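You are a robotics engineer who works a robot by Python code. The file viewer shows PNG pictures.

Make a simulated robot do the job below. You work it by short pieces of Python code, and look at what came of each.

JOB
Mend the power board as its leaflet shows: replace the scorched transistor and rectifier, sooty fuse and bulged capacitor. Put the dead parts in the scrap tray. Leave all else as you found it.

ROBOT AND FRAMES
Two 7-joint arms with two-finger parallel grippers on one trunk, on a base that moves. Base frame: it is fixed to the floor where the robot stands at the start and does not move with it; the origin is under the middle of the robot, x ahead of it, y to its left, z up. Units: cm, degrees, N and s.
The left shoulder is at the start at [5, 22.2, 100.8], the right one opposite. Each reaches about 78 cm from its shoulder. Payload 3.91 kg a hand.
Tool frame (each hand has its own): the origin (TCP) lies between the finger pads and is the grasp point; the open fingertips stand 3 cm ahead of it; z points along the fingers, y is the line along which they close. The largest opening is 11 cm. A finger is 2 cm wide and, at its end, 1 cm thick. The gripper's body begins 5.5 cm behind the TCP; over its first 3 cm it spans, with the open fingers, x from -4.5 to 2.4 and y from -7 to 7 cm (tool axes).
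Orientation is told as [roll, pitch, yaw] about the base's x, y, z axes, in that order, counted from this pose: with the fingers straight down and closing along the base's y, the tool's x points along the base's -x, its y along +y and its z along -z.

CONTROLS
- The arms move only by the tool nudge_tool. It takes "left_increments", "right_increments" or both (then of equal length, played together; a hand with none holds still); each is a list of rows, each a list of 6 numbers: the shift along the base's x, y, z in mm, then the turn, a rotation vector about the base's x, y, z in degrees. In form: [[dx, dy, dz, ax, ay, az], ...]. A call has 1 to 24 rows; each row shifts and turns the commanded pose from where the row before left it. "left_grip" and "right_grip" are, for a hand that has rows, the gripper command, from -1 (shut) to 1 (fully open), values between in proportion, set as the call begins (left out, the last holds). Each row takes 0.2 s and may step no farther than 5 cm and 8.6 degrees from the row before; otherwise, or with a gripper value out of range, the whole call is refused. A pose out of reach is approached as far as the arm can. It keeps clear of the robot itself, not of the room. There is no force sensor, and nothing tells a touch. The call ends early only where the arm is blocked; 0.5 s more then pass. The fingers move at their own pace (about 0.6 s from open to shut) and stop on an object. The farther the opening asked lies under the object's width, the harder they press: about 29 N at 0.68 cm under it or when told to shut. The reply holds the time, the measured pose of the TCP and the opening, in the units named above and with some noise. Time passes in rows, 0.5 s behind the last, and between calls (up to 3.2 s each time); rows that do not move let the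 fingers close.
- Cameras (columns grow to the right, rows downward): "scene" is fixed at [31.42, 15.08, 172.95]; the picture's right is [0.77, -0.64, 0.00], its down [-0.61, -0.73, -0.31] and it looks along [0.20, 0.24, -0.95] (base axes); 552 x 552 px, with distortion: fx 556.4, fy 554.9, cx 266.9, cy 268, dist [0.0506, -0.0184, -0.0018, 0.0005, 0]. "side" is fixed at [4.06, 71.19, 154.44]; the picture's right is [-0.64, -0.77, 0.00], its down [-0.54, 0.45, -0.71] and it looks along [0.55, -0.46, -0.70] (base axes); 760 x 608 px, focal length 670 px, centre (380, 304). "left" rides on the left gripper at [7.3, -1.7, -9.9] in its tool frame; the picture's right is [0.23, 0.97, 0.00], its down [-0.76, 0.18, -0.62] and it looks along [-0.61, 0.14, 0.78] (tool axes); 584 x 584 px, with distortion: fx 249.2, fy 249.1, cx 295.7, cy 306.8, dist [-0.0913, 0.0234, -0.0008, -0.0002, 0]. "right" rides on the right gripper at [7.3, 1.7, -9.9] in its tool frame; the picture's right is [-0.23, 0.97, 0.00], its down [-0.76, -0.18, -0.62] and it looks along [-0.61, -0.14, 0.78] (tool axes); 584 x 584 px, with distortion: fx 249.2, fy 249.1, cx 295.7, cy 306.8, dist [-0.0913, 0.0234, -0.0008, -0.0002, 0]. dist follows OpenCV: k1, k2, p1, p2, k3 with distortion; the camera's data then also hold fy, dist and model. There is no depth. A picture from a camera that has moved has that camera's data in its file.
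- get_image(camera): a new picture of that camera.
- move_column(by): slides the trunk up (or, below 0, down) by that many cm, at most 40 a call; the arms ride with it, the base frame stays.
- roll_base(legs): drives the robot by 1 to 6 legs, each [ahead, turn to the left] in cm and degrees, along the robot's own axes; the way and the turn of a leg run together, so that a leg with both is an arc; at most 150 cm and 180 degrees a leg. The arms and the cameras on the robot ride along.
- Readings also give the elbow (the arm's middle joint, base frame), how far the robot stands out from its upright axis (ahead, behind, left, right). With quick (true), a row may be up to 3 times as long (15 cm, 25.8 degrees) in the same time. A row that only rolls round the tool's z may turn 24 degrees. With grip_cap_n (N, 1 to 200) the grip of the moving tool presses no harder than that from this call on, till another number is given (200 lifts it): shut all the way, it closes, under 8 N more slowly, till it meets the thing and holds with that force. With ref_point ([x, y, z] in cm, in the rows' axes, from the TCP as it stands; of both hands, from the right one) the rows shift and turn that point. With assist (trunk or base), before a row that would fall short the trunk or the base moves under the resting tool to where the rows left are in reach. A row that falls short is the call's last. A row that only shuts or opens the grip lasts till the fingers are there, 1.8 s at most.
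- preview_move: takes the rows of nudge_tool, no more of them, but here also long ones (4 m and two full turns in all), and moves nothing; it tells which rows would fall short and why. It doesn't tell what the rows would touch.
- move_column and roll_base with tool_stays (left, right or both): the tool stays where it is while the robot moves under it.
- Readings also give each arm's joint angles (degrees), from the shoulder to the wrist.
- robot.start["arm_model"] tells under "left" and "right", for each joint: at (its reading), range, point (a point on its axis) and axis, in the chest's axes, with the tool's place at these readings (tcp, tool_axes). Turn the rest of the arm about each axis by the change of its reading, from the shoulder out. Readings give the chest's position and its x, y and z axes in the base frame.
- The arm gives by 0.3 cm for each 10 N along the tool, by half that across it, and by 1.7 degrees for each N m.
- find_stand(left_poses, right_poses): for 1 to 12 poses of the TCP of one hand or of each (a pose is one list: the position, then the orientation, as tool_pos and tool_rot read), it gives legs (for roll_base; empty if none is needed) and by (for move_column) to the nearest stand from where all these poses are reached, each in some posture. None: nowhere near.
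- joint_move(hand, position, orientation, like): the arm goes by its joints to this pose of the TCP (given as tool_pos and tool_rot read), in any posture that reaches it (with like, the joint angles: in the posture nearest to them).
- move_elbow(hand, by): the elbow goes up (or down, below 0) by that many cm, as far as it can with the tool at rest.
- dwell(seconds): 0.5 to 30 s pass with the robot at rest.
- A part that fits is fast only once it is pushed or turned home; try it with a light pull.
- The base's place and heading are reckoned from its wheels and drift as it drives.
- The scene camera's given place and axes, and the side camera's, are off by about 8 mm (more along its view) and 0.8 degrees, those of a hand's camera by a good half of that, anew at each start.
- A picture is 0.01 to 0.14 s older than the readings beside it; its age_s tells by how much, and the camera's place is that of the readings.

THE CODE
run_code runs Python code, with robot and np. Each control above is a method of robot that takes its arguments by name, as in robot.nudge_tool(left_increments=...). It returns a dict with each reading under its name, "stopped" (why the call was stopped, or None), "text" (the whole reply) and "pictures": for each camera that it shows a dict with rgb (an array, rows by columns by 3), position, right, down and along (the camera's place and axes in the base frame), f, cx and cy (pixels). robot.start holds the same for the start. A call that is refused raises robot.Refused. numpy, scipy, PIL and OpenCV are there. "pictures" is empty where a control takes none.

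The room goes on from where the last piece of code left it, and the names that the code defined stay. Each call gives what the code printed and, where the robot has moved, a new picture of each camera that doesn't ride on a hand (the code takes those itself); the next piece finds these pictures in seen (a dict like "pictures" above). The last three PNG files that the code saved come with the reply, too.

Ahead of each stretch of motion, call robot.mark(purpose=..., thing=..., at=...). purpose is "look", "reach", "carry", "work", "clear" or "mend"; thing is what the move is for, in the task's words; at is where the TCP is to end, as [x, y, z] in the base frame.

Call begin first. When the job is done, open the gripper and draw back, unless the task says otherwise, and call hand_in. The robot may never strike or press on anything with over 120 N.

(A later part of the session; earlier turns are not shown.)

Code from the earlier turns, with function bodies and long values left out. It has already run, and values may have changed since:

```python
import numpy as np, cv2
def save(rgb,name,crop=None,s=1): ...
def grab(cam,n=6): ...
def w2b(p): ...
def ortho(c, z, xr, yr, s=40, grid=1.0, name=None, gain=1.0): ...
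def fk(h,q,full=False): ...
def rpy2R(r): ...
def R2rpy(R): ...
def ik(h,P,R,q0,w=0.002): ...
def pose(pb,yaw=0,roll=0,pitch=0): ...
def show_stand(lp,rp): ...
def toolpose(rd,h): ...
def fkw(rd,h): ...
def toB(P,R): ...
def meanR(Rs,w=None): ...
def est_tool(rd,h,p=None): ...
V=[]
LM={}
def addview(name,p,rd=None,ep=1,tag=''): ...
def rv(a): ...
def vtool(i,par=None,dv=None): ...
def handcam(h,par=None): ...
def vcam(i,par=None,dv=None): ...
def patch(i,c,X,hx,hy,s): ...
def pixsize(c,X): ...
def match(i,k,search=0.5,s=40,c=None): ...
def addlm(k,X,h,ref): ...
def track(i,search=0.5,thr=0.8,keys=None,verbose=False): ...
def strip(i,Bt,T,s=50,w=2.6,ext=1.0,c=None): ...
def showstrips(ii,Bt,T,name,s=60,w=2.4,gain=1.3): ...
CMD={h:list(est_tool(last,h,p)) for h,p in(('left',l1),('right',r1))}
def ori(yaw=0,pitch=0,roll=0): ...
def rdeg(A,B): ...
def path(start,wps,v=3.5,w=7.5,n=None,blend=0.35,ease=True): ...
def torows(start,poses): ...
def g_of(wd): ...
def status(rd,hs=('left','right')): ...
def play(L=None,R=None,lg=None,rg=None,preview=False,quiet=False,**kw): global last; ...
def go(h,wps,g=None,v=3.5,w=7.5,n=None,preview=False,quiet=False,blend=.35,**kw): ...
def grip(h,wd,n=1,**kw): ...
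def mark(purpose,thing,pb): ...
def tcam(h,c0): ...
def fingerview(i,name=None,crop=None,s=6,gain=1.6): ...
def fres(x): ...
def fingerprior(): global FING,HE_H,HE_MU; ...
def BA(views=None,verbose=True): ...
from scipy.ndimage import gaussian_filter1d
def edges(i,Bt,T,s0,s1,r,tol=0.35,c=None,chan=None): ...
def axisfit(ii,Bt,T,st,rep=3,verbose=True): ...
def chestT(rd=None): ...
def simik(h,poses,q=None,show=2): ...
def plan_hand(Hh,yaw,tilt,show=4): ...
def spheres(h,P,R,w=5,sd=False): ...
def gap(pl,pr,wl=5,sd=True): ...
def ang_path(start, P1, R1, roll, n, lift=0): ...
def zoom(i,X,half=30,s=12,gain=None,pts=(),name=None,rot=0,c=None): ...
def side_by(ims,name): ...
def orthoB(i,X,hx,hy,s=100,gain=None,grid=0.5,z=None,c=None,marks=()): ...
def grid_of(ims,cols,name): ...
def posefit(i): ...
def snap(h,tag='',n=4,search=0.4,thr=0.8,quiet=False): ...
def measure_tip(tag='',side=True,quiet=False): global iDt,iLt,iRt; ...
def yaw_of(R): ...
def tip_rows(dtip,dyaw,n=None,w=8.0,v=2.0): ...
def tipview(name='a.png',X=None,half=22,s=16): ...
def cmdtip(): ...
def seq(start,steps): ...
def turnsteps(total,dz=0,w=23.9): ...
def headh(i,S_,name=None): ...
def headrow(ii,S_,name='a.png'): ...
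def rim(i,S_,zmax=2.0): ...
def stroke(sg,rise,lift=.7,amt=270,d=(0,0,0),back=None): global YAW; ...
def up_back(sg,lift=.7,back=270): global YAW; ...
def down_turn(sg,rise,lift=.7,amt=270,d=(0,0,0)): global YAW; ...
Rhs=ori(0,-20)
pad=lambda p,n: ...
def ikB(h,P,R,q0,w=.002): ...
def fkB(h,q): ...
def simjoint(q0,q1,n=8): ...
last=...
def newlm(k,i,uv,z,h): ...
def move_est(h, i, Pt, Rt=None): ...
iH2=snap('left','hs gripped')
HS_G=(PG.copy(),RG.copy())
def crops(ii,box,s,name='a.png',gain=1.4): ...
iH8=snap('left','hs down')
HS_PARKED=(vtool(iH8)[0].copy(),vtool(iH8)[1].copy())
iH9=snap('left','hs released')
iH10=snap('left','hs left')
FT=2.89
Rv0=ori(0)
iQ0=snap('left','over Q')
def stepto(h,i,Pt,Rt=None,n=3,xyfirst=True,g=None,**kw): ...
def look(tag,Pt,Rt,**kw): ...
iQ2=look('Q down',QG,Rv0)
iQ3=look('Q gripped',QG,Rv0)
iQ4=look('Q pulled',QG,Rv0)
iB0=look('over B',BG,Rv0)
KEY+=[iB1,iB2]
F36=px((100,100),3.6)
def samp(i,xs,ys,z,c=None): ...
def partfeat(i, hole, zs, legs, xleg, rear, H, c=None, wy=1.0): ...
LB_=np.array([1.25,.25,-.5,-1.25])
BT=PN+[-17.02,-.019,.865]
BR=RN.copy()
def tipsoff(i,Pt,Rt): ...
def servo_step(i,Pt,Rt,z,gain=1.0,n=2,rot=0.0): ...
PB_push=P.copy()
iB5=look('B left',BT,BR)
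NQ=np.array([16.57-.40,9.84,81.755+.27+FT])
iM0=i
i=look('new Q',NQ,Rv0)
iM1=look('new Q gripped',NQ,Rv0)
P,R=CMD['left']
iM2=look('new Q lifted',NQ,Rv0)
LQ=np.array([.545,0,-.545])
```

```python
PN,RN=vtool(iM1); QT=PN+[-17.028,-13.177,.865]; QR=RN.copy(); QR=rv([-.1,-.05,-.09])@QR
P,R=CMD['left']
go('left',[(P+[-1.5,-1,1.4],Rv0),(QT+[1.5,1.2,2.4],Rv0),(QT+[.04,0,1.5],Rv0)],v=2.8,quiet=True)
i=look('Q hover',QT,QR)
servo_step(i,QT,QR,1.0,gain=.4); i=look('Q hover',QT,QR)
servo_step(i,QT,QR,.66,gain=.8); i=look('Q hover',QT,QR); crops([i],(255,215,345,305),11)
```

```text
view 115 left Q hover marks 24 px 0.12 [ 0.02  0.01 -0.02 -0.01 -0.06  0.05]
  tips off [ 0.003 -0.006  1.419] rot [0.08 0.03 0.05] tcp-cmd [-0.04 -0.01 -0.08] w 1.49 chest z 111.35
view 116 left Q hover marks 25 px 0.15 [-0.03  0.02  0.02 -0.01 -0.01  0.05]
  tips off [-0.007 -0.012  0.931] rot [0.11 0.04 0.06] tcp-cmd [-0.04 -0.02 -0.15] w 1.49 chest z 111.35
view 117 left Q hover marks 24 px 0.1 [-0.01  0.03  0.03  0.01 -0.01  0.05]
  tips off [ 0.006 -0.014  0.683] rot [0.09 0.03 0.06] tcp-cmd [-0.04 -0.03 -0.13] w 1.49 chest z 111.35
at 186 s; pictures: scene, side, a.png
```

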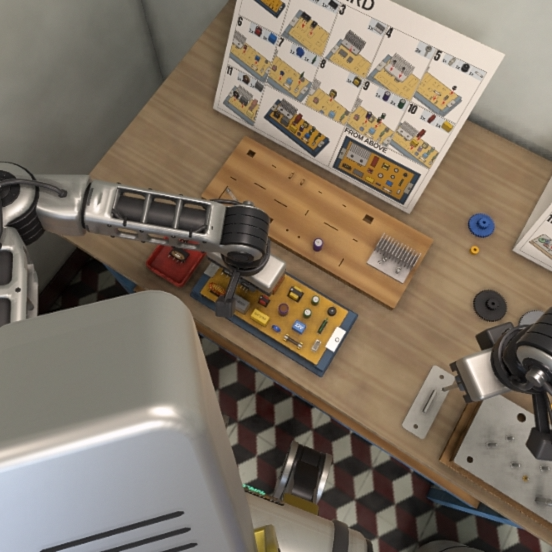

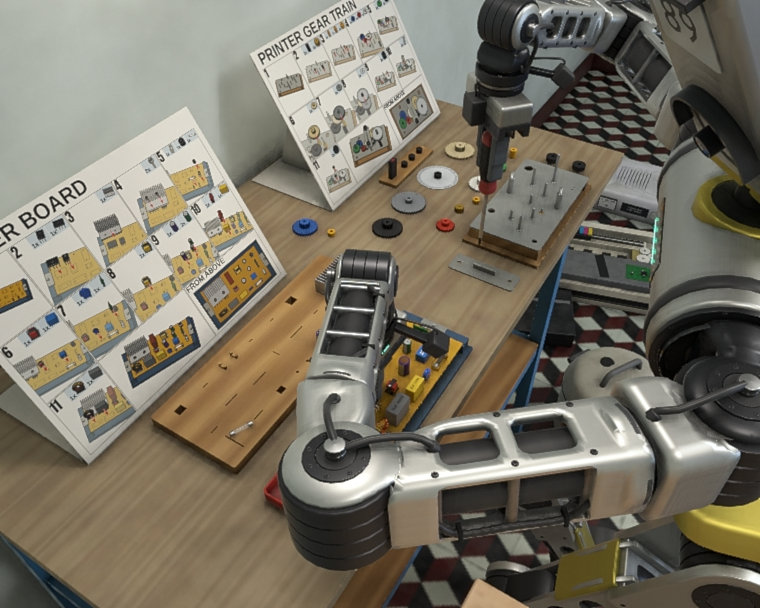

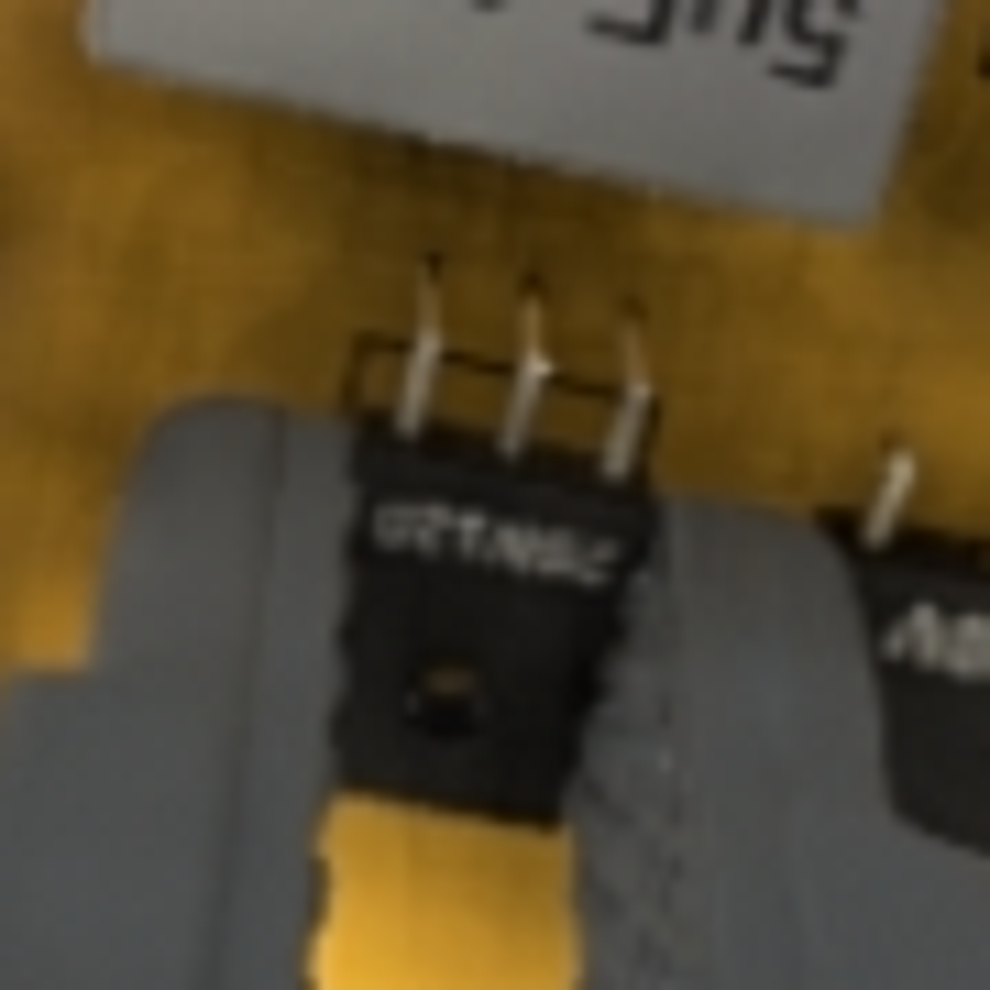

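```python
i0=i
servo_step(i,QT,QR,.28,gain=.8,n=3); i=look('Q entering',QT,QR); i1=i
if tipsoff(i,QT,QR)[2]<.35:
    mark('work','new transistor',QT)
    servo_step(i,QT,QR,-.28,gain=.5,n=4); i=look('Q pushed',QT,QR)
    print(partfeat(i,[-.45,-3.39],82.62,LQ,(-1.8,-1.58),.69,.5,wy=.55))
crops([i1,i,iQ3],(265,225,345,305),6.3)
```

```text
view 118 left Q entering marks 22 px 0.11 [ 0.04  0.01 -0.05 -0.03 -0.01  0.08]
  tips off [ 0.021 -0.013  0.272] rot [0.1  0.06 0.08] tcp-cmd [-0.02 -0.04 -0.14] w 1.49 chest z 111.35
view 119 left Q pushed marks 23 px 0.08 [ 0.04  0.06  0.07 -0.01 -0.03  0.03]
  tips off [ 0.026 -0.019 -0.046] rot [0.08 0.04 0.06] tcp-cmd [-0.   -0.05  0.1 ] w 1.49 chest z 111.36
{'y': -3.421, 'root': -1.855, 'rear': 0.235, 'yaw': 0.868}
at 188 s; pictures: scene, side, a.png
```

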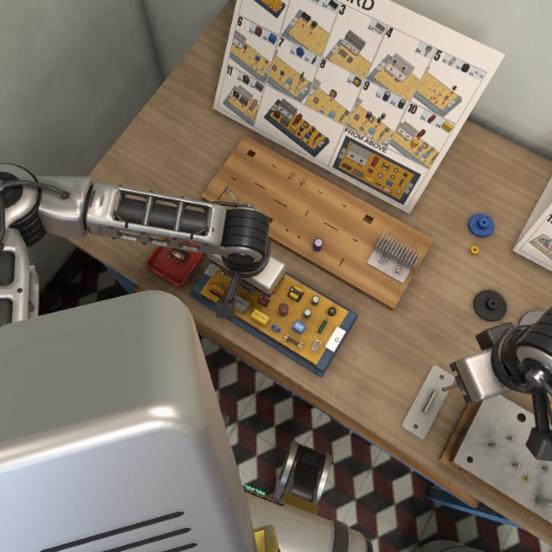

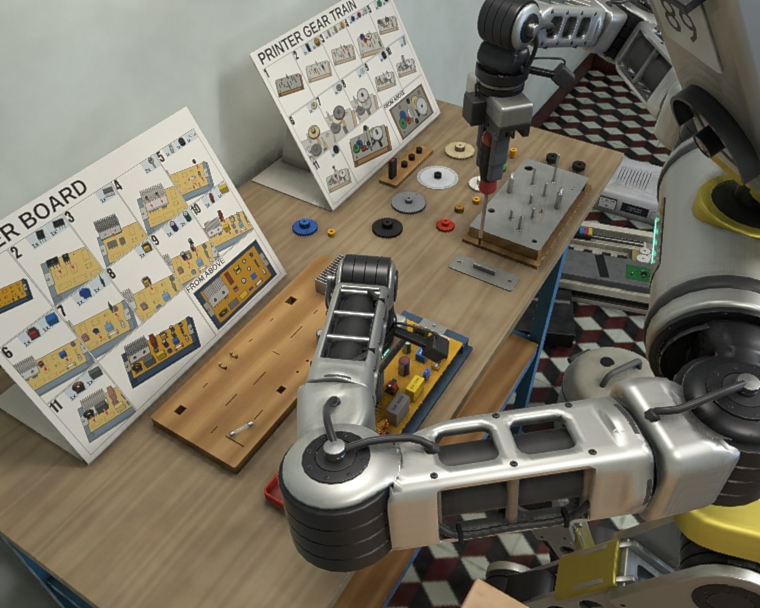

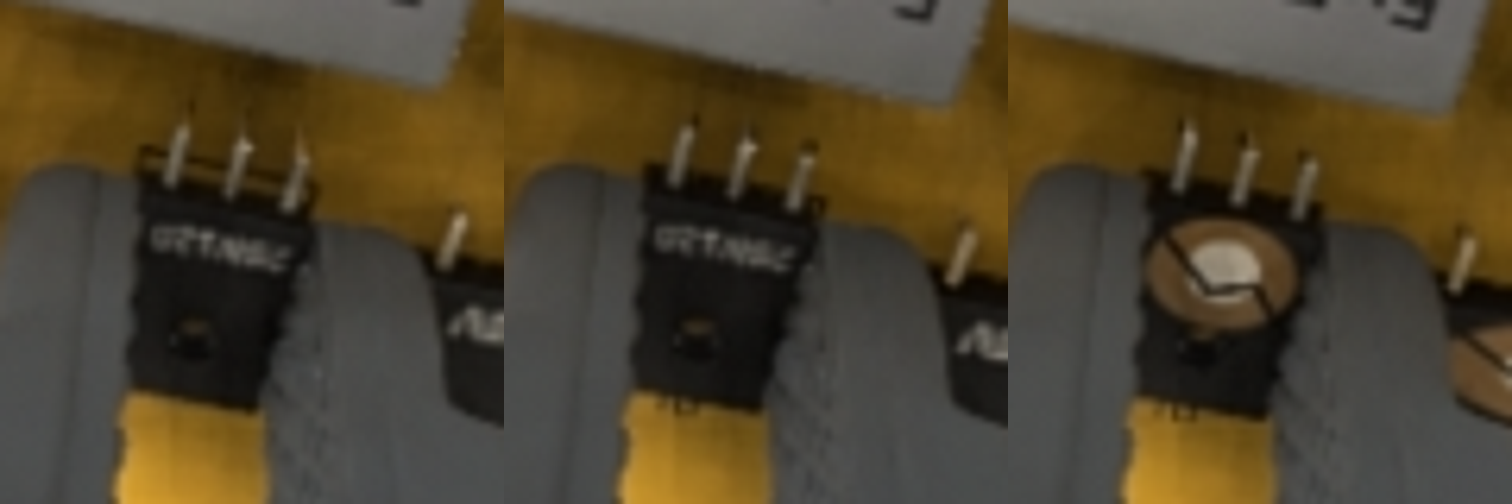

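```python
import inspect
status(last)
print(CMD)
print(HS_PARKED, HS_G, QT, QR)
print(iH2,iH8,iH9,iH10,iM0,len(V))
```

```text
left B [-0.84 -3.48 85.7 ] err [-0.   -0.13  0.05] [ 0.2  0.1 -0. ] w 1.49 q [87.1, 32.0, -99.5, 108.7, 84.1, -80.6, 65.0] elb [-15.  22. 110.]
right B [ -0.01 -38.18 102.32] err [-0.01 -0.18 -0.68] [ 0.1  0.1 -0.2] w 2.9 q [92.6, 66.0, -70.7, 127.2, -75.5, 106.5, -154.0] elb [ -9. -65. 113.]
t 188.0 chest [16.41, 9.8, 111.36] stopped None
{'left': [array([-0.83931329, -3.35257822, 85.64505651]), array([[-1.,  0.,  0.],
       [ 0.,  1.,  0.],
       [ 0.,  0., -1.]])], 'right': [array([  0., -38., 103.]), array([[-0.64278761, -0.76604444, -0.        ],
       [-0.76604444,  0.64278761,  0.        ],
       [ 0.        ,  0.        , -1.        ]])]}
(array([ 16.4410767 , -21.81262704,  85.87217545]), array([[-0.94112297, -0.0071949 ,  0.33798786],
       [-0.00608232,  0.99997204,  0.00435073],
       [-0.33800971,  0.00203882, -0.94114041]])) (array([ 1.54015191, -1.71377857, 87.20782843]), array([[-0.94148304, -0.00220365,  0.33705314],
       [-0.00049209,  0.99998655,  0.00516338],
       [-0.33705999,  0.00469537, -0.94147146]])) [-0.86863018 -3.38244369 85.78927422] [[-0.99999955  0.000059   -0.00094441]
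 [ 0.00005735  0.99999848  0.00174312]
 [ 0.00094451  0.00174307 -0.99999803]]
73 84 85 86 111 120
at 188 s; pictures: none, as the robot has not moved
```

```python
print(' | '.join('%d %s %s'%(i,v['cam'],v.get('tag')) for i,v in enumerate(V)))
print({k:(np.round(v['X'],2).tolist() if 'X' in v else None, v['on']) for k,v in LM.items()})
save(grab('scene',2)['rgb'],'a.png',s=2)
save(grab('left',2)['rgb'],'b.png',s=2)
save(grab('side',2)['rgb'],'c.png',s=1)
```

```text
0 scene  | 1 side  | 2 left  | 3 right  | 4 left  | 5 right  | 6 scene  | 7 left above sd | 8 left sd gripped | 9 left offer | 10 right offer | 11 scene  | 12 side  | 13 left ho | 14 right ho | 15 scene  | 16 side  | 17 left wait | 18 right above A | 19 scene  | 20 side  | 21 left start | 22 right start | 23 side start | 24 left near A | 25 right near A | 26 side near A | 27 left seat A | 28 right seat A | 29 side seat A | 30 left turn 90 | 31 right turn 90 | 32 side turn 90 | 33 left turn 260 | 34 right turn 260 | 35 side turn 260 | 36 left stroke | 37 right stroke | 38 side stroke | 39 left stroke | 40 right stroke | 41 side stroke | 42 left stroke | 43 right stroke | 44 side stroke | 45 left stroke | 46 right stroke | 47 side stroke | 48 left stroke | 49 right stroke | 50 side stroke | 51 left lifted | 52 left turned | 53 left lifted | 54 left turned | 55 left lift | 56 right lift | 57 side lift | 58 left near B | 59 right near B | 60 side near B | 61 left B 1 | 62 right B 1 | 63 side B 1 | 64 left turned | 65 left turned | 66 left turned | 67 left turned | 68 left turned | 69 left turned | 70 scene  | 71 left over hs | 72 left at fins | 73 left hs gripped | 74 left hs pull | 75 left hs carried | 76 right watch | 77 scene  | 78 side  | 79 left hs over rack | 80 right watch | 81 left hs in rack | 82 left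 hs in rack | 83 side  | 84 left hs down | 85 left hs released | 86 left hs left | 87 left over Q | 88 left Q top | 89 left Q down | 90 left Q gripped | 91 left Q pulled | 92 left Q in tray | 93 left over B | 94 left B down | 95 left B gripped | 96 left B pulled | 97 left B in tray | 98 left over new B | 99 left new B | 100 left new B | 101 left new B gripped | 102 left new B lifted | 103 left B hover | 104 left B hover | 105 left B hover | 106 left B entering | 107 left B pushed | 108 left B pull test | 109 left B pushed again | 110 left B left | 111 left over new Q | 112 left new Q | 113 left new Q gripped | 114 left new Q lifted | 115 left Q hover | 116 left Q hover | 117 left Q hover | 118 left Q entering | 119 left Q pushed
{'sq1': ([11.33, 0.02, 81.75], False), 'sq2': ([20.7, 9.81, 81.74], False), 'sq3': ([20.69, -14.63, 81.77], True), 'holeA': ([11.31, -3.67, 81.77], False), 'holeB': ([11.31, -6.08, 81.76], False), 'peg1': ([18.1, -19.01, 81.75], True), 'peg2': ([18.12, -24.61, 81.76], True), 's1': ([16.04, 4.9, 81.75], False), 's2': ([16.05, -4.85, 81.75], False), 's3': ([16.05, -9.7, 81.75], False), 's4': ([11.09, -14.62, 81.76], True), 'clampR': ([-1.24, -20.74, 83.01], True), 'green1': ([-0.23, -14.45, 84.61], False), 'green2': ([2.39, -14.44, 84.63], False), 'relay': ([-2.83, -14.41, 84.08], True), 'yel': ([-4.89, -8.27, 84.8], True), 'grey': ([-4.73, -3.94, 85.34], False), 'brown': ([1.79, -7.22, 85.11], False), 'screwA': ([-0.42, 0.07, 83.55], False), 'screwB': ([-0.45, -3.34, 83.58], False), 'capN': ([11.28, -9.72, 84.26], False), 'capO': ([-1.81, -10.86, 85.08], False), 'pcbFR': ([-6.38, -20.0, 82.62], True), 'rackFL': ([8.67, 12.69, 81.77], False), 'rackFR': ([8.84, -26.2, 81.51], False), 'clampL': ([-1.12, 3.26, 82.73], True), 'pcbFL': ([-6.32, 2.41, 82.47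], True), 's5': ([11.37, 4.85, 81.76], False), 's6': ([20.82, 4.88, 81.75], True), 's7': ([10.37, 9.83, 81.77], False), 'tabFL': ([-10.18, 33.07, 79.86], True), 'sdhole': ([-4.57, 19.06, 83.12], False), 'trN': ([16.63, 9.73, 82.07], False), 'reddot': ([-2.09, -6.73, 84.15], True), 'yeldot': ([1.78, -10.31, 84.5], True), 'buzz': ([2.32, -17.65, 83.61], True), 'g1': ([-0.22, -14.52, 84.61], True), 'g2': ([2.32, -14.5, 84.61], True), 'relay2': ([-2.87, -14.53, 84.05], True), 'brownA': ([0.77, -7.25, 85.14], True), 'brownB': ([2.2, -7.29, 85.14], True), 'clampL2': ([-1.28, 3.41, 82.95], True), 'clampLc': ([0.94, 3.17, 82.67], False), 'yel2': ([-4.9, -8.39, 84.8], True), 'holderBL': ([4.13, 3.94, 82.55], True), 'ph1': ([3.15, 1.09, 82.62], True), 'ph2': ([3.15, -4.5, 82.62], True), 'tQ1': ([0.63, -3.39, 82.62], True), 'tBR1': ([0.91, 0.02, 82.68], True), 'tC5': ([3.24, -14.23, 82.84], True), 'tBZ': ([3.28, -17.36, 82.82], True), 'pcbBL': ([3.86, 2.62, 82.62], True), 'oldQ': ([-0.43, -3.39, 83.08], False), 'oldB': ([-0.92, -0.02, 83.09], False), 's8': ([15.98, -14.66, 81.75], True), 's9': ([20.67, -9.81, 81.75], True), 's10': ([20.67, -4.92, 81.75], True), 's4b': ([11.07, -14.69, 81.77], True), 'rFR': ([8.81, -26.07, 81.69], True), 'ygear': ([25.71, -33.01, 80.81], True), 't400': ([-4.8, -4.76, 85.36], True), 't5uF': ([-4.84, -3.27, 85.36], True), 'L1a': ([-5.47, -1.43, 82.6], True), 'L1b': ([-5.47, 1.69, 82.59], True), 'L1c': ([-4.07, -1.44, 82.66], True), 't275': ([-4.95, -8.37, 84.84], True), 'clampS': ([-1.24, 3.44, 82.92], True), 'oQ': ([-1.26, -3.36, 83.05], False), 'oB': ([-0.9, 0.29, 83.07], False), 'clC': ([0.69, 2.46, 82.72], True), 'qh': ([-2.37, -3.39, 82.62], True), 'qc1': ([-1.87, -4.19, 82.62], True), 'qc2': ([-1.89, -2.56, 82.62], True), 'qs': ([-0.46, -3.39, 82.62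], True), 'bh': ([-1.94, 0.0, 82.62], False), 'hA2': ([11.26, -3.68, 81.76], True), 'hB2': ([11.27, -6.08, 81.76], True), 's5b': ([11.27, 4.88, 81.76], True), 's1b': ([15.95, 4.95, 81.77], True), 's2b': ([15.94, -4.88, 81.75], True), 's3b': ([15.96, -9.79, 81.75], True), 'sq2b': ([20.63, 9.82, 81.75], True), 's7b': ([10.14, 9.84, 81.76], True), 'rFL': ([8.71, 12.61, 81.76], True), 's7c': ([9.71, 9.82, 81.76], True), 's7d': ([12.8, 9.84, 81.76], True)}
at 188 s; pictures: a.png, b.png, c.png
```

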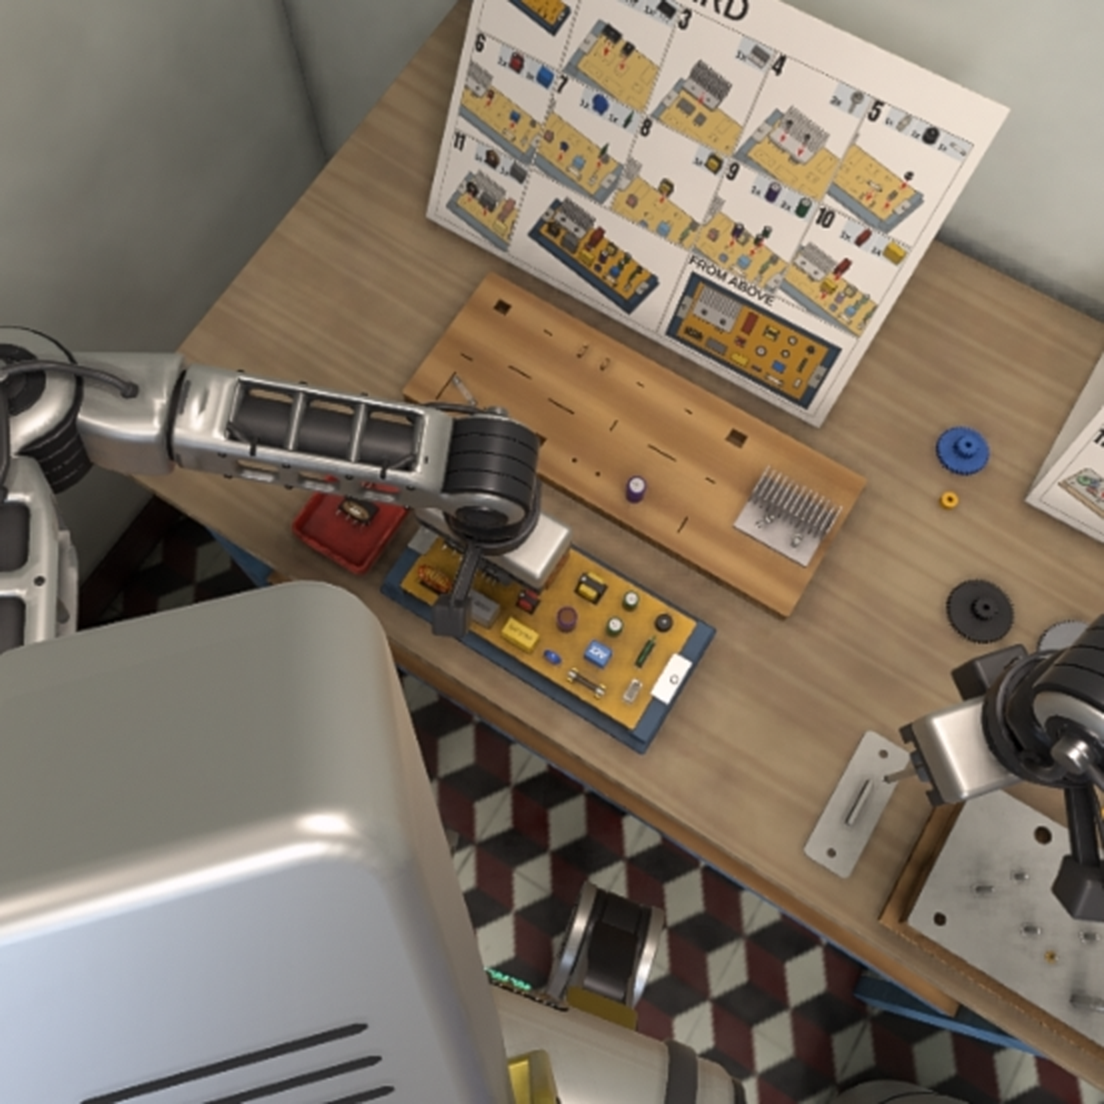

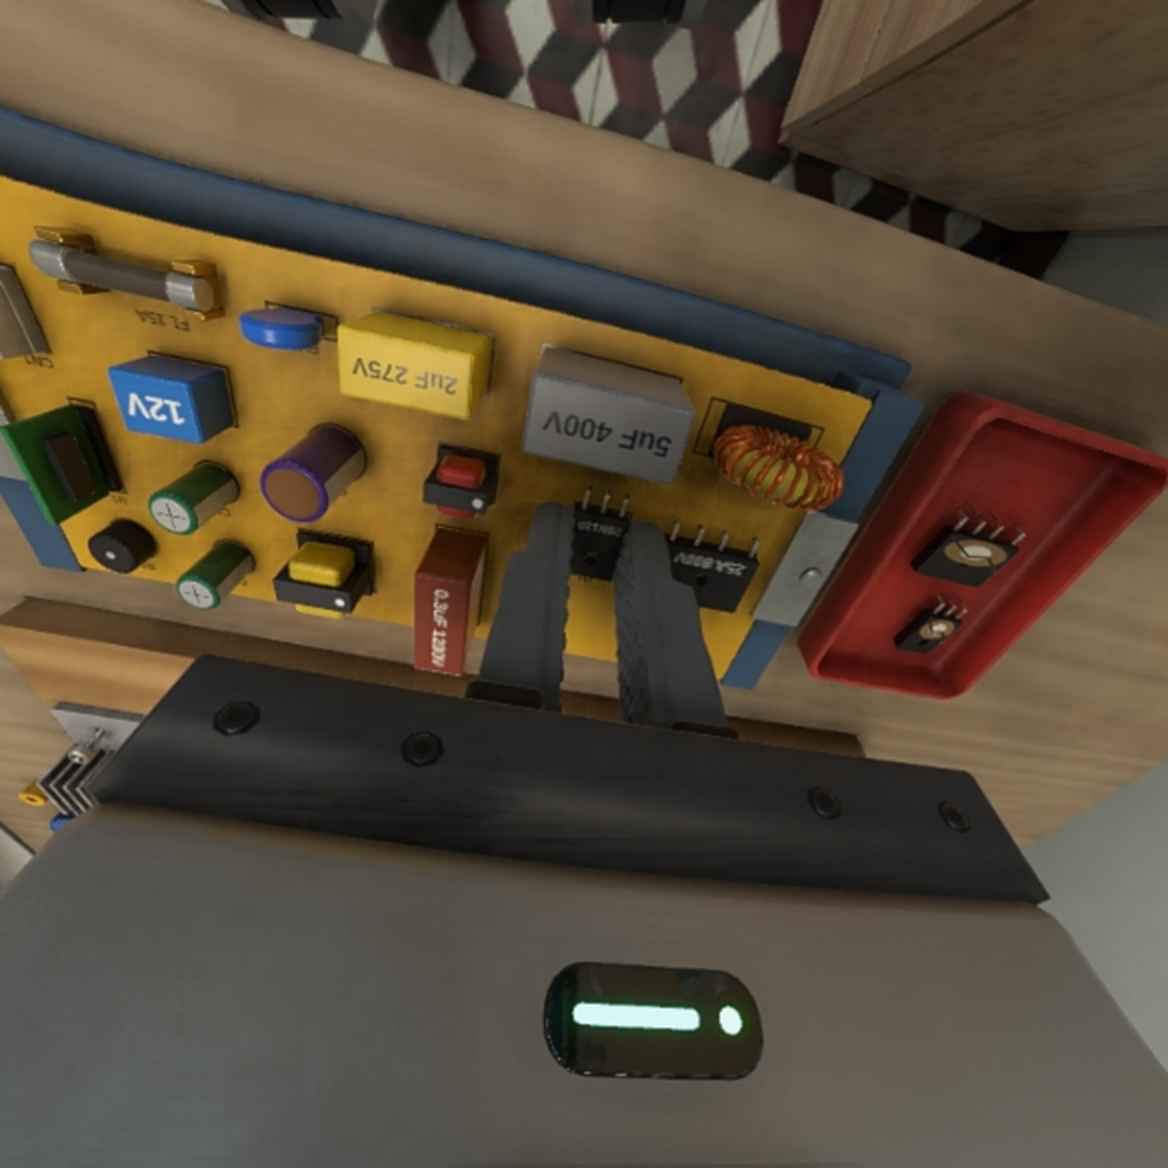

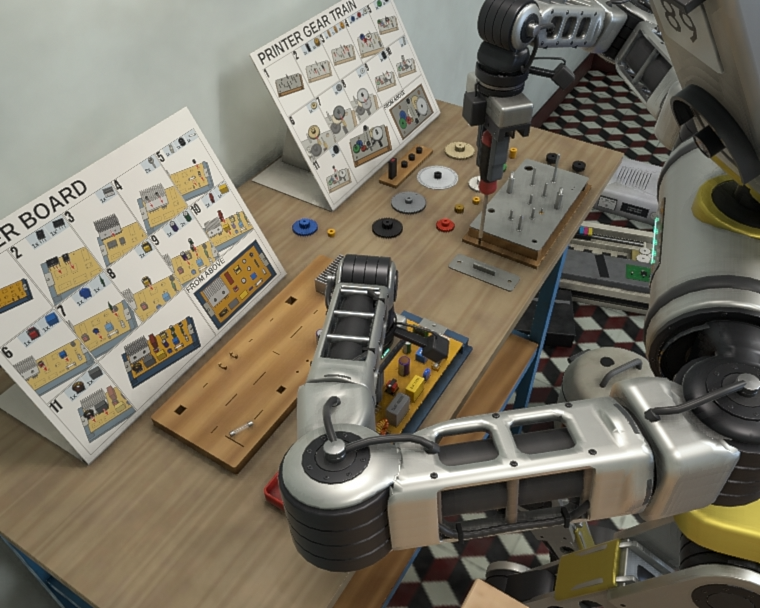

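```python
P,R=CMD['left']
mark('clear','new transistor',P+[0,0,4.5])
play(L=[(P+[0,-0.02,0.15],R),(P+[0,-0.02,0.15],R)],lg=1.8,quiet=True); print('w',last['left_gripper_width'])
if last['left_gripper_width']>1.65:
    play(L=[(P+[0,-.02,z],R) for z in(0.5,1.4,3.0,4.5)])
    iQ9=snap('left','Q left')
    crops([119,iQ9],(200,180,420,400),3)
```

```text
w 1.8
left B [-0.88 -3.46 89.92] err [-0.04 -0.09 -0.23] [-0.2 -0.2  0.1] w 1.8 q [90.8, 32.9, -95.7, 110.3, 88.7, -84.5, 65.1] elb [-15.  22. 111.]
t 190.1 chest [16.43, 9.82, 111.35] stopped None
view 120 left Q left marks 28 px 0.12 [ 0.03  0.01 -0.02  0.06 -0.03 -0.08]
at 190 s; pictures: scene, side, a.png
```

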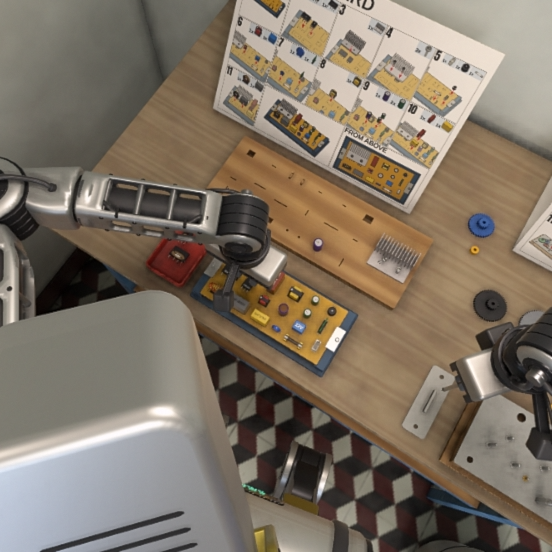

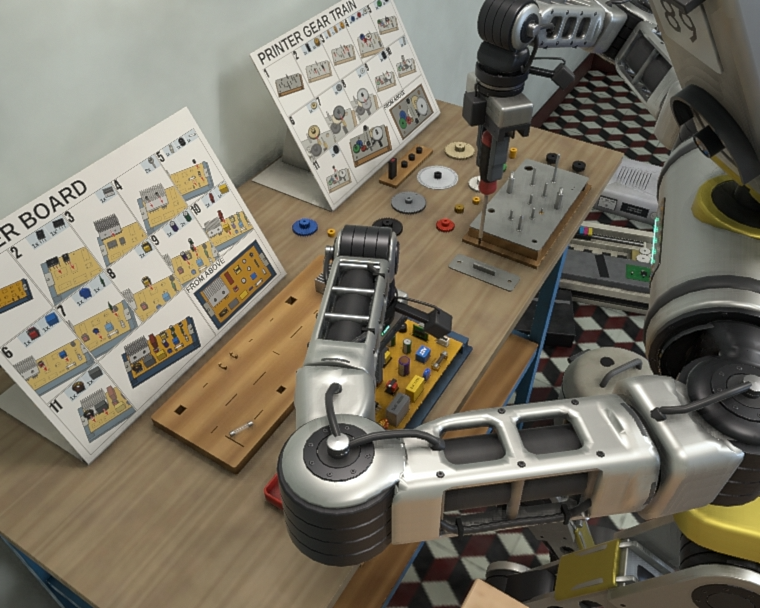

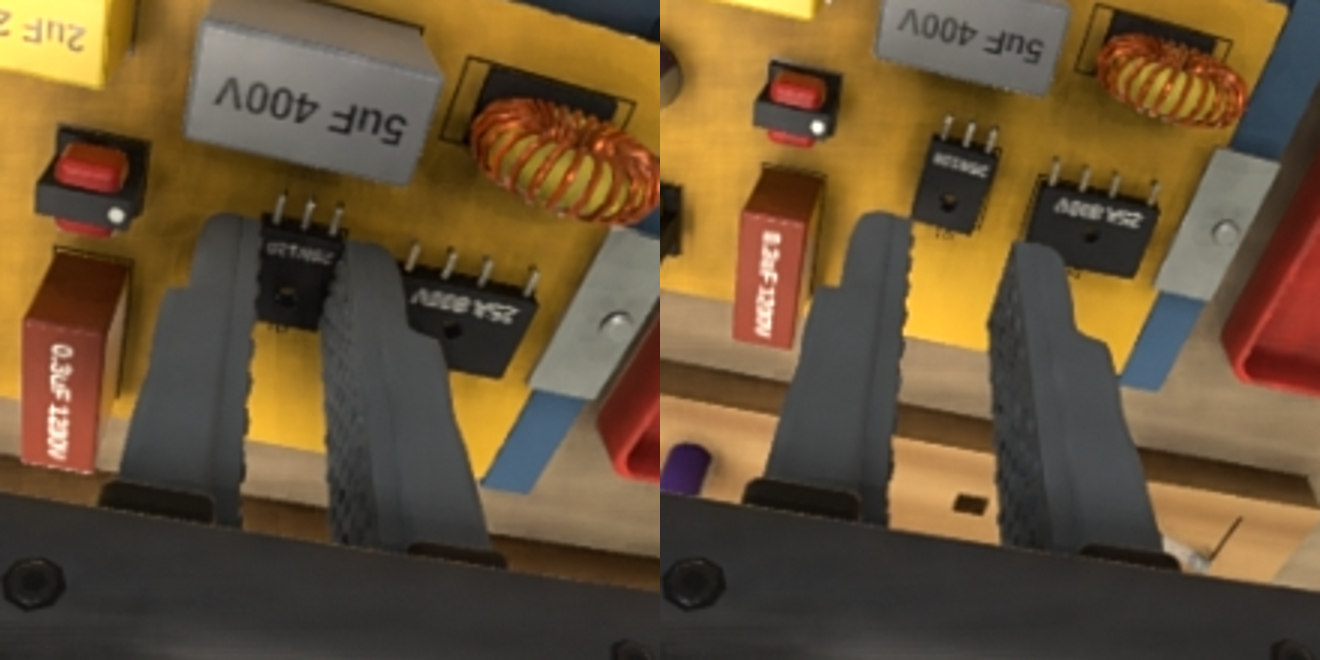

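```python
X=np.array([-0.8,-1.6,83.08])
grid_of([orthoB(j,X,2.4,3.6,s=90,z=83.08) for j in(87,120,75,110)],2,'a.png')
crops([73,84,85,86],(150,180,450,450),1.6,'b.png')
Xh=np.array([16.4,-21.8,83.5])
j=addview('scene',grab('scene',8)); k=addview('side',grab('side',8))
side_by([zoom(j,Xh,30,10),zoom(k,Xh,30,10),zoom(77,np.array([1,-1.7,84]),30,10)],'c.png')
for t in(73,74,79,81,82,84,85,86): print(t,vtool(t)[0].round(2),rdeg(Rhs,vtool(t)[1]).round(2),V[t]['w'])
```

```text
73 [ 1.55 -1.72 87.19] [0.25 0.29 0.13] 6.9
74 [ 1.57 -1.66 87.95] [0.24 0.28 0.1 ] 6.9
79 [ 16.63 -21.87  87.24] [ 0.33  0.32 -0.29] 6.9
81 [ 16.43 -21.85  86.3 ] [0.42 0.19 0.49] 6.9
82 [ 16.49 -21.82  85.98] [0.15 0.28 0.44] 6.9
84 [ 16.44 -21.81  85.87] [0.12 0.24 0.41] 6.9
85 [ 16.5  -21.69  85.85] [0.11 0.29 0.44] 7.72
86 [ 16.48 -21.77  88.48] [0.08 0.27 0.45] 7.72
at 190 s; pictures: a.png, b.png, c.png
```

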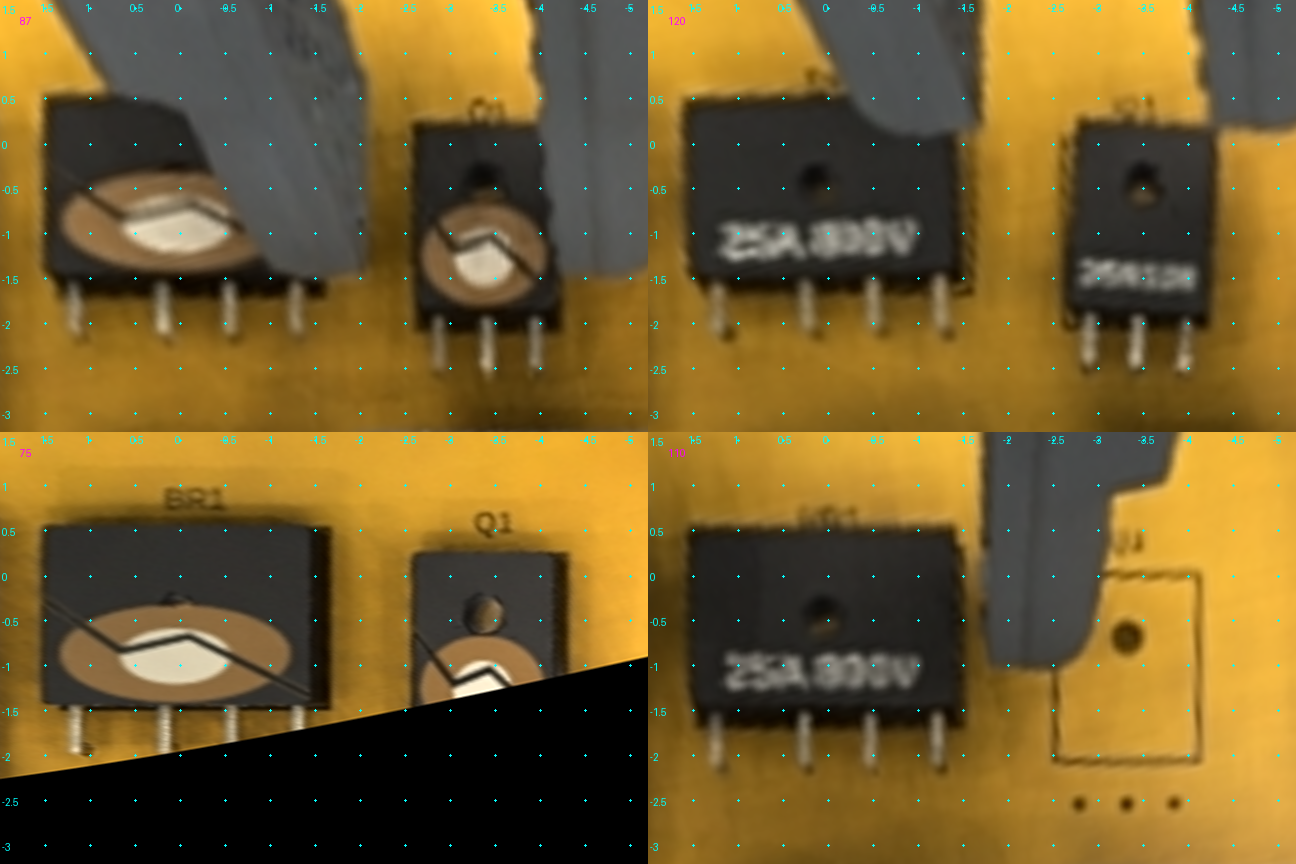

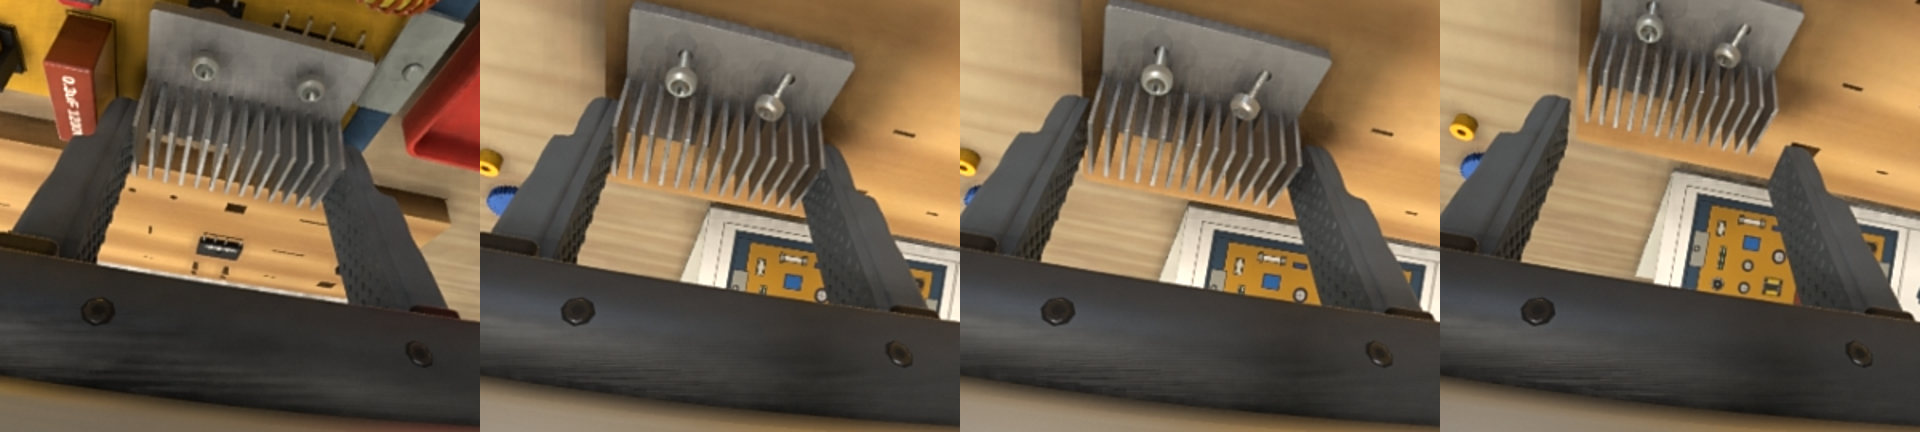

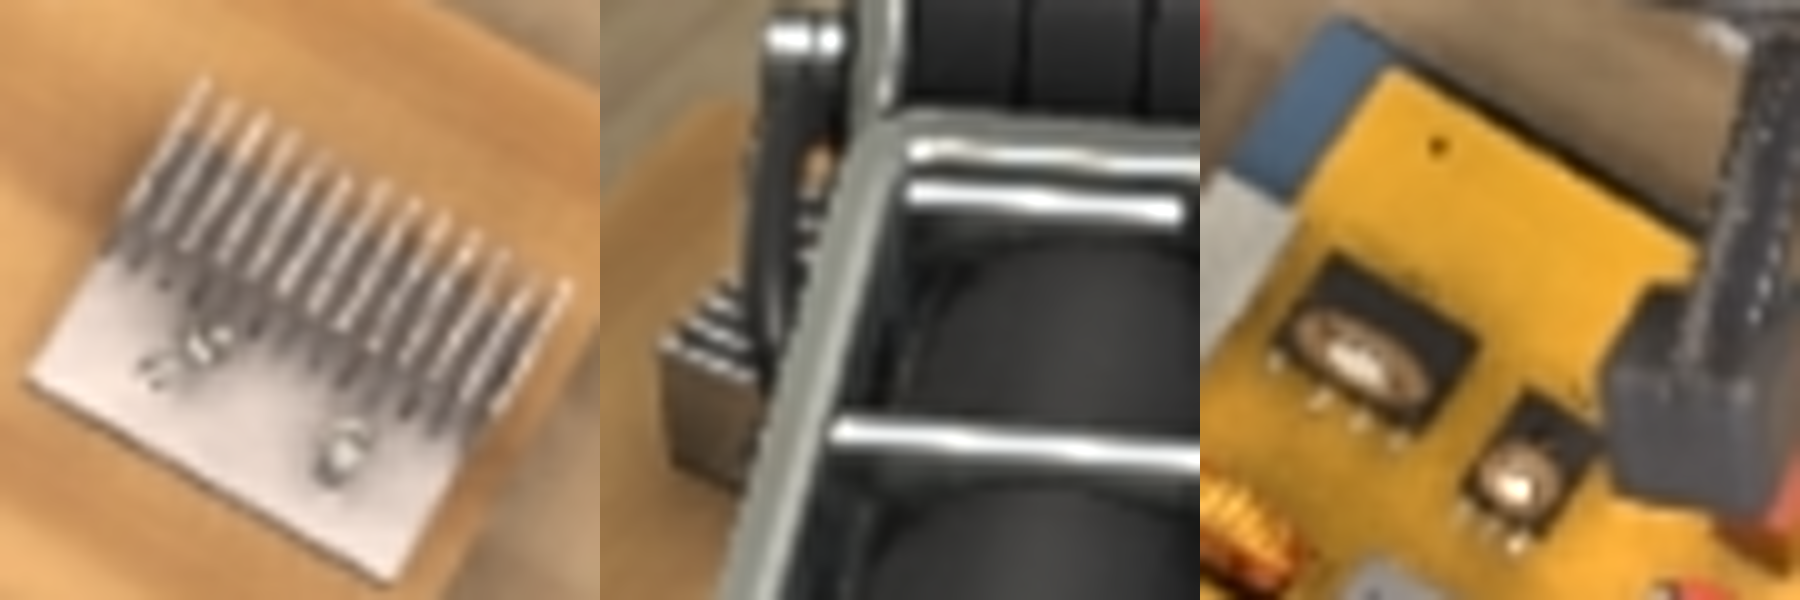

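```python
def edge_y(i,x0,x1,y,z=83.08,hw=.3,sg=1):
    ys=np.arange(y-hw,y+hw,.005); pr=samp(i,np.linspace(x0,x1,15),ys,z).mean((0,2)); g=gaussian_filter1d(pr,4,order=1)*sg; return round(float(ys[g.argmax()]),3)
for j in(75,87,110,120):
    print(j,'B +y edge',[edge_y(j,a,a+.4,1.55) for a in(-1.3,-.65,0)],'Q -y edge',[edge_y(j,a,a+.4,-4.2,sg=-1) for a in(-1.7,-1.2,-.65,-.25)],'Q +y',[edge_y(j,a,a+.4,-2.6) for a in(-1.2,-.65,-.25)],vcam(j)['C'].round(1))
grid_of([orthoB(j,np.array([-.45,y,83.08]),.8,.8,s=250,z=83.08,grid=.2,gain=2.2) for j,y in((75,0),(110,0),(120,0),(75,-3.4),(87,-3.4),(120,-3.4))],3,'a.png')
side_by([zoom(76,np.array(vtool(75)[0])+[-2,0,-3.8],40,8),zoom(80,np.array(vtool(79)[0])+[-2,0,-3.8],40,8)],'b.png')
```

```text
75 B +y edge [1.55, 1.55, 1.545] Q -y edge [-4.5, -4.32, -4.315, -4.32] Q +y [-2.565, -2.565, -2.565] [-1.7 -7.9 99.2]
87 B +y edge [1.52, 1.525, 1.525] Q -y edge [-4.245, -4.125, -4.055, -4.045] Q +y [-2.565, -2.57, -2.585] [-8.3 -5.  97.1]
110 B +y edge [1.555, 1.575, 1.565] Q -y edge [-4.155, -4.165, -4.17, -4.165] Q +y [-2.48, -2.84, -2.875] [-7.9 -1.7 97. ]
120 B +y edge [1.575, 1.61, 1.625] Q -y edge [-4.28, -4.305, -4.335, -4.34] Q +y [-2.6, -2.56, -2.74] [-8.2 -5.1 99.7]
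at 190 s; pictures: a.png, b.png
```

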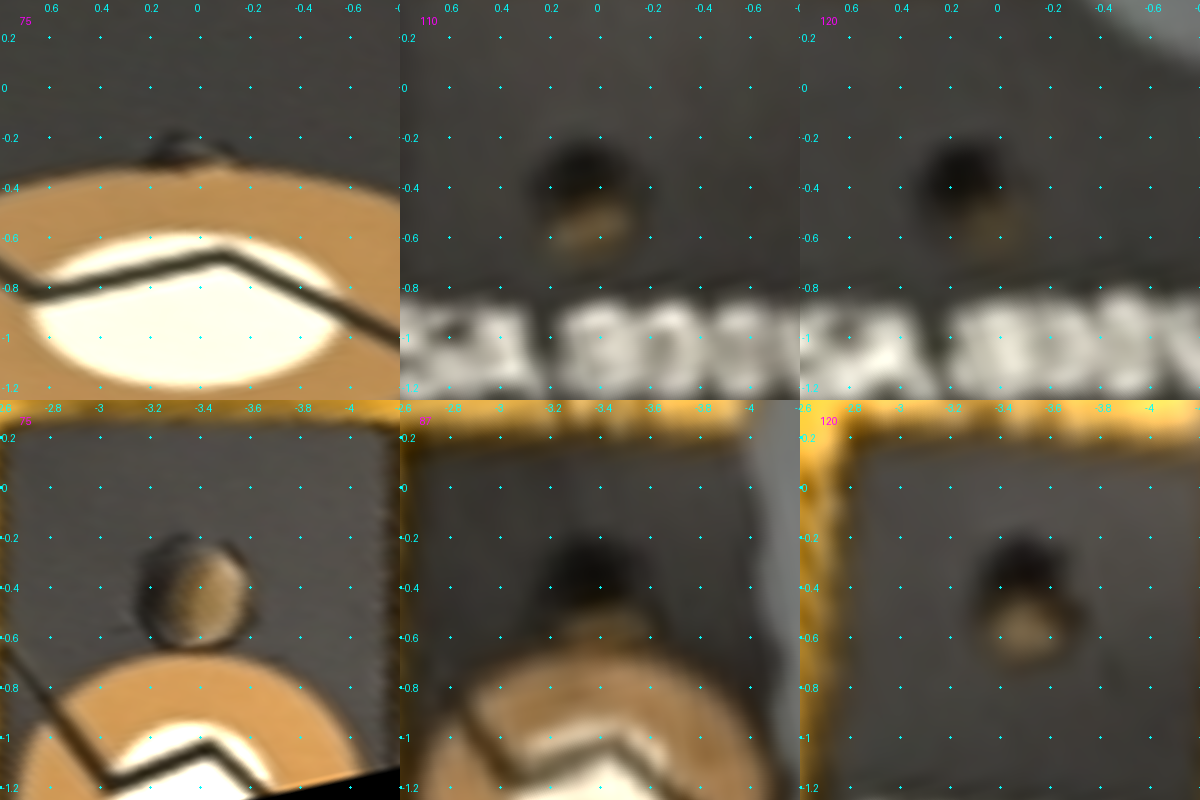

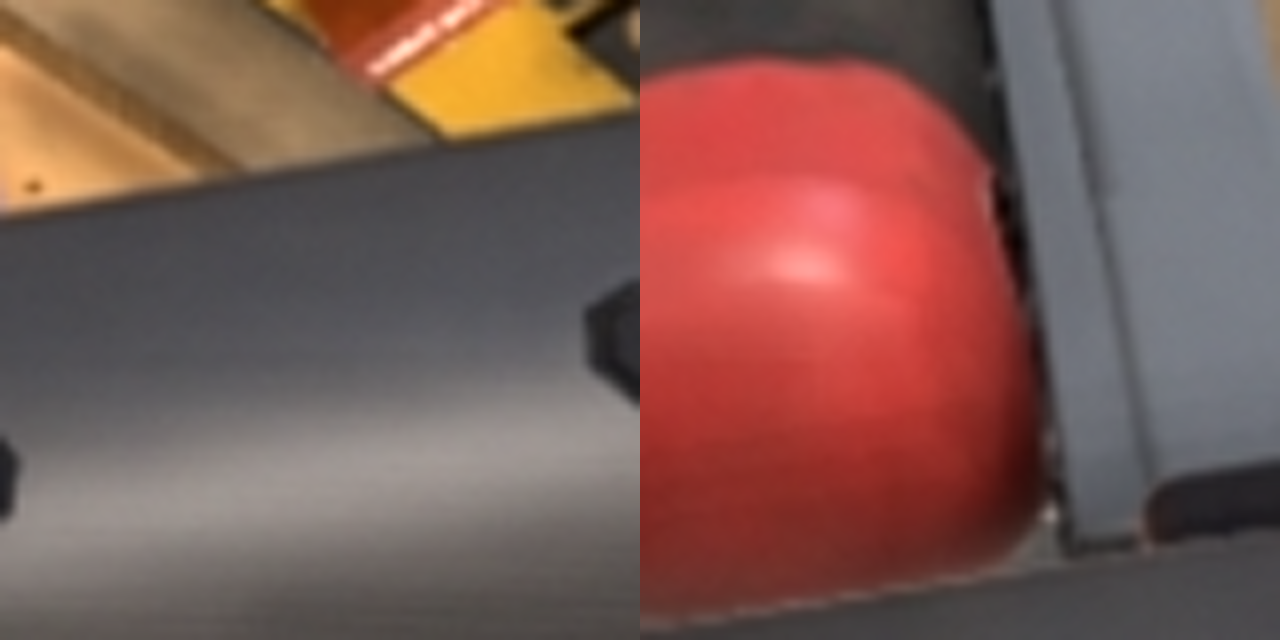

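```python
PT=np.array([-0.5,-1.325,85.88]); RT=Rv0.copy() if 'Rv0' in globals() else ori(0)
print(RT.round(2))
mark('mend','new transistor and rectifier',PT)
off=vtool(120)[0]-CMD['left'][0]; print(off)
go('left',[(PT+[0,0,2.0]-[-.04,-.03,-.13],RT),(PT+[0,0,0.7]-[-.04,-.03,-.13],RT)],g=6.5,v=1.6)
i=look('pinch above',PT,RT)
crops([i],(150,180,450,400),3)
```

```text
[[-1.  0.  0.]
 [ 0.  1.  0.]
 [ 0.  0. -1.]]
[ 0.00495708 -0.09075215 -0.26926727]
left B [-0.53 -1.19 86.63] err [-0.07  0.11 -0.08] [0.1 0.  0.2] w 6.52 q [87.9, 35.6, -98.9, 108.8, 85.1, -81.1, 61.4] elb [-16.  23. 110.]
t 191.2 chest [16.31, 9.82, 111.53] stopped None
view 123 left pinch above marks 20 px 0.16 [ 0.04 -0.   -0.    0.01 -0.01 -0.01]
  tips off [0.04  0.155 0.691] rot [0.14 0.03 0.12] tcp-cmd [ 0.    0.12 -0.14] w 6.52 chest z 111.53
at 191 s; pictures: scene, side, a.png
```

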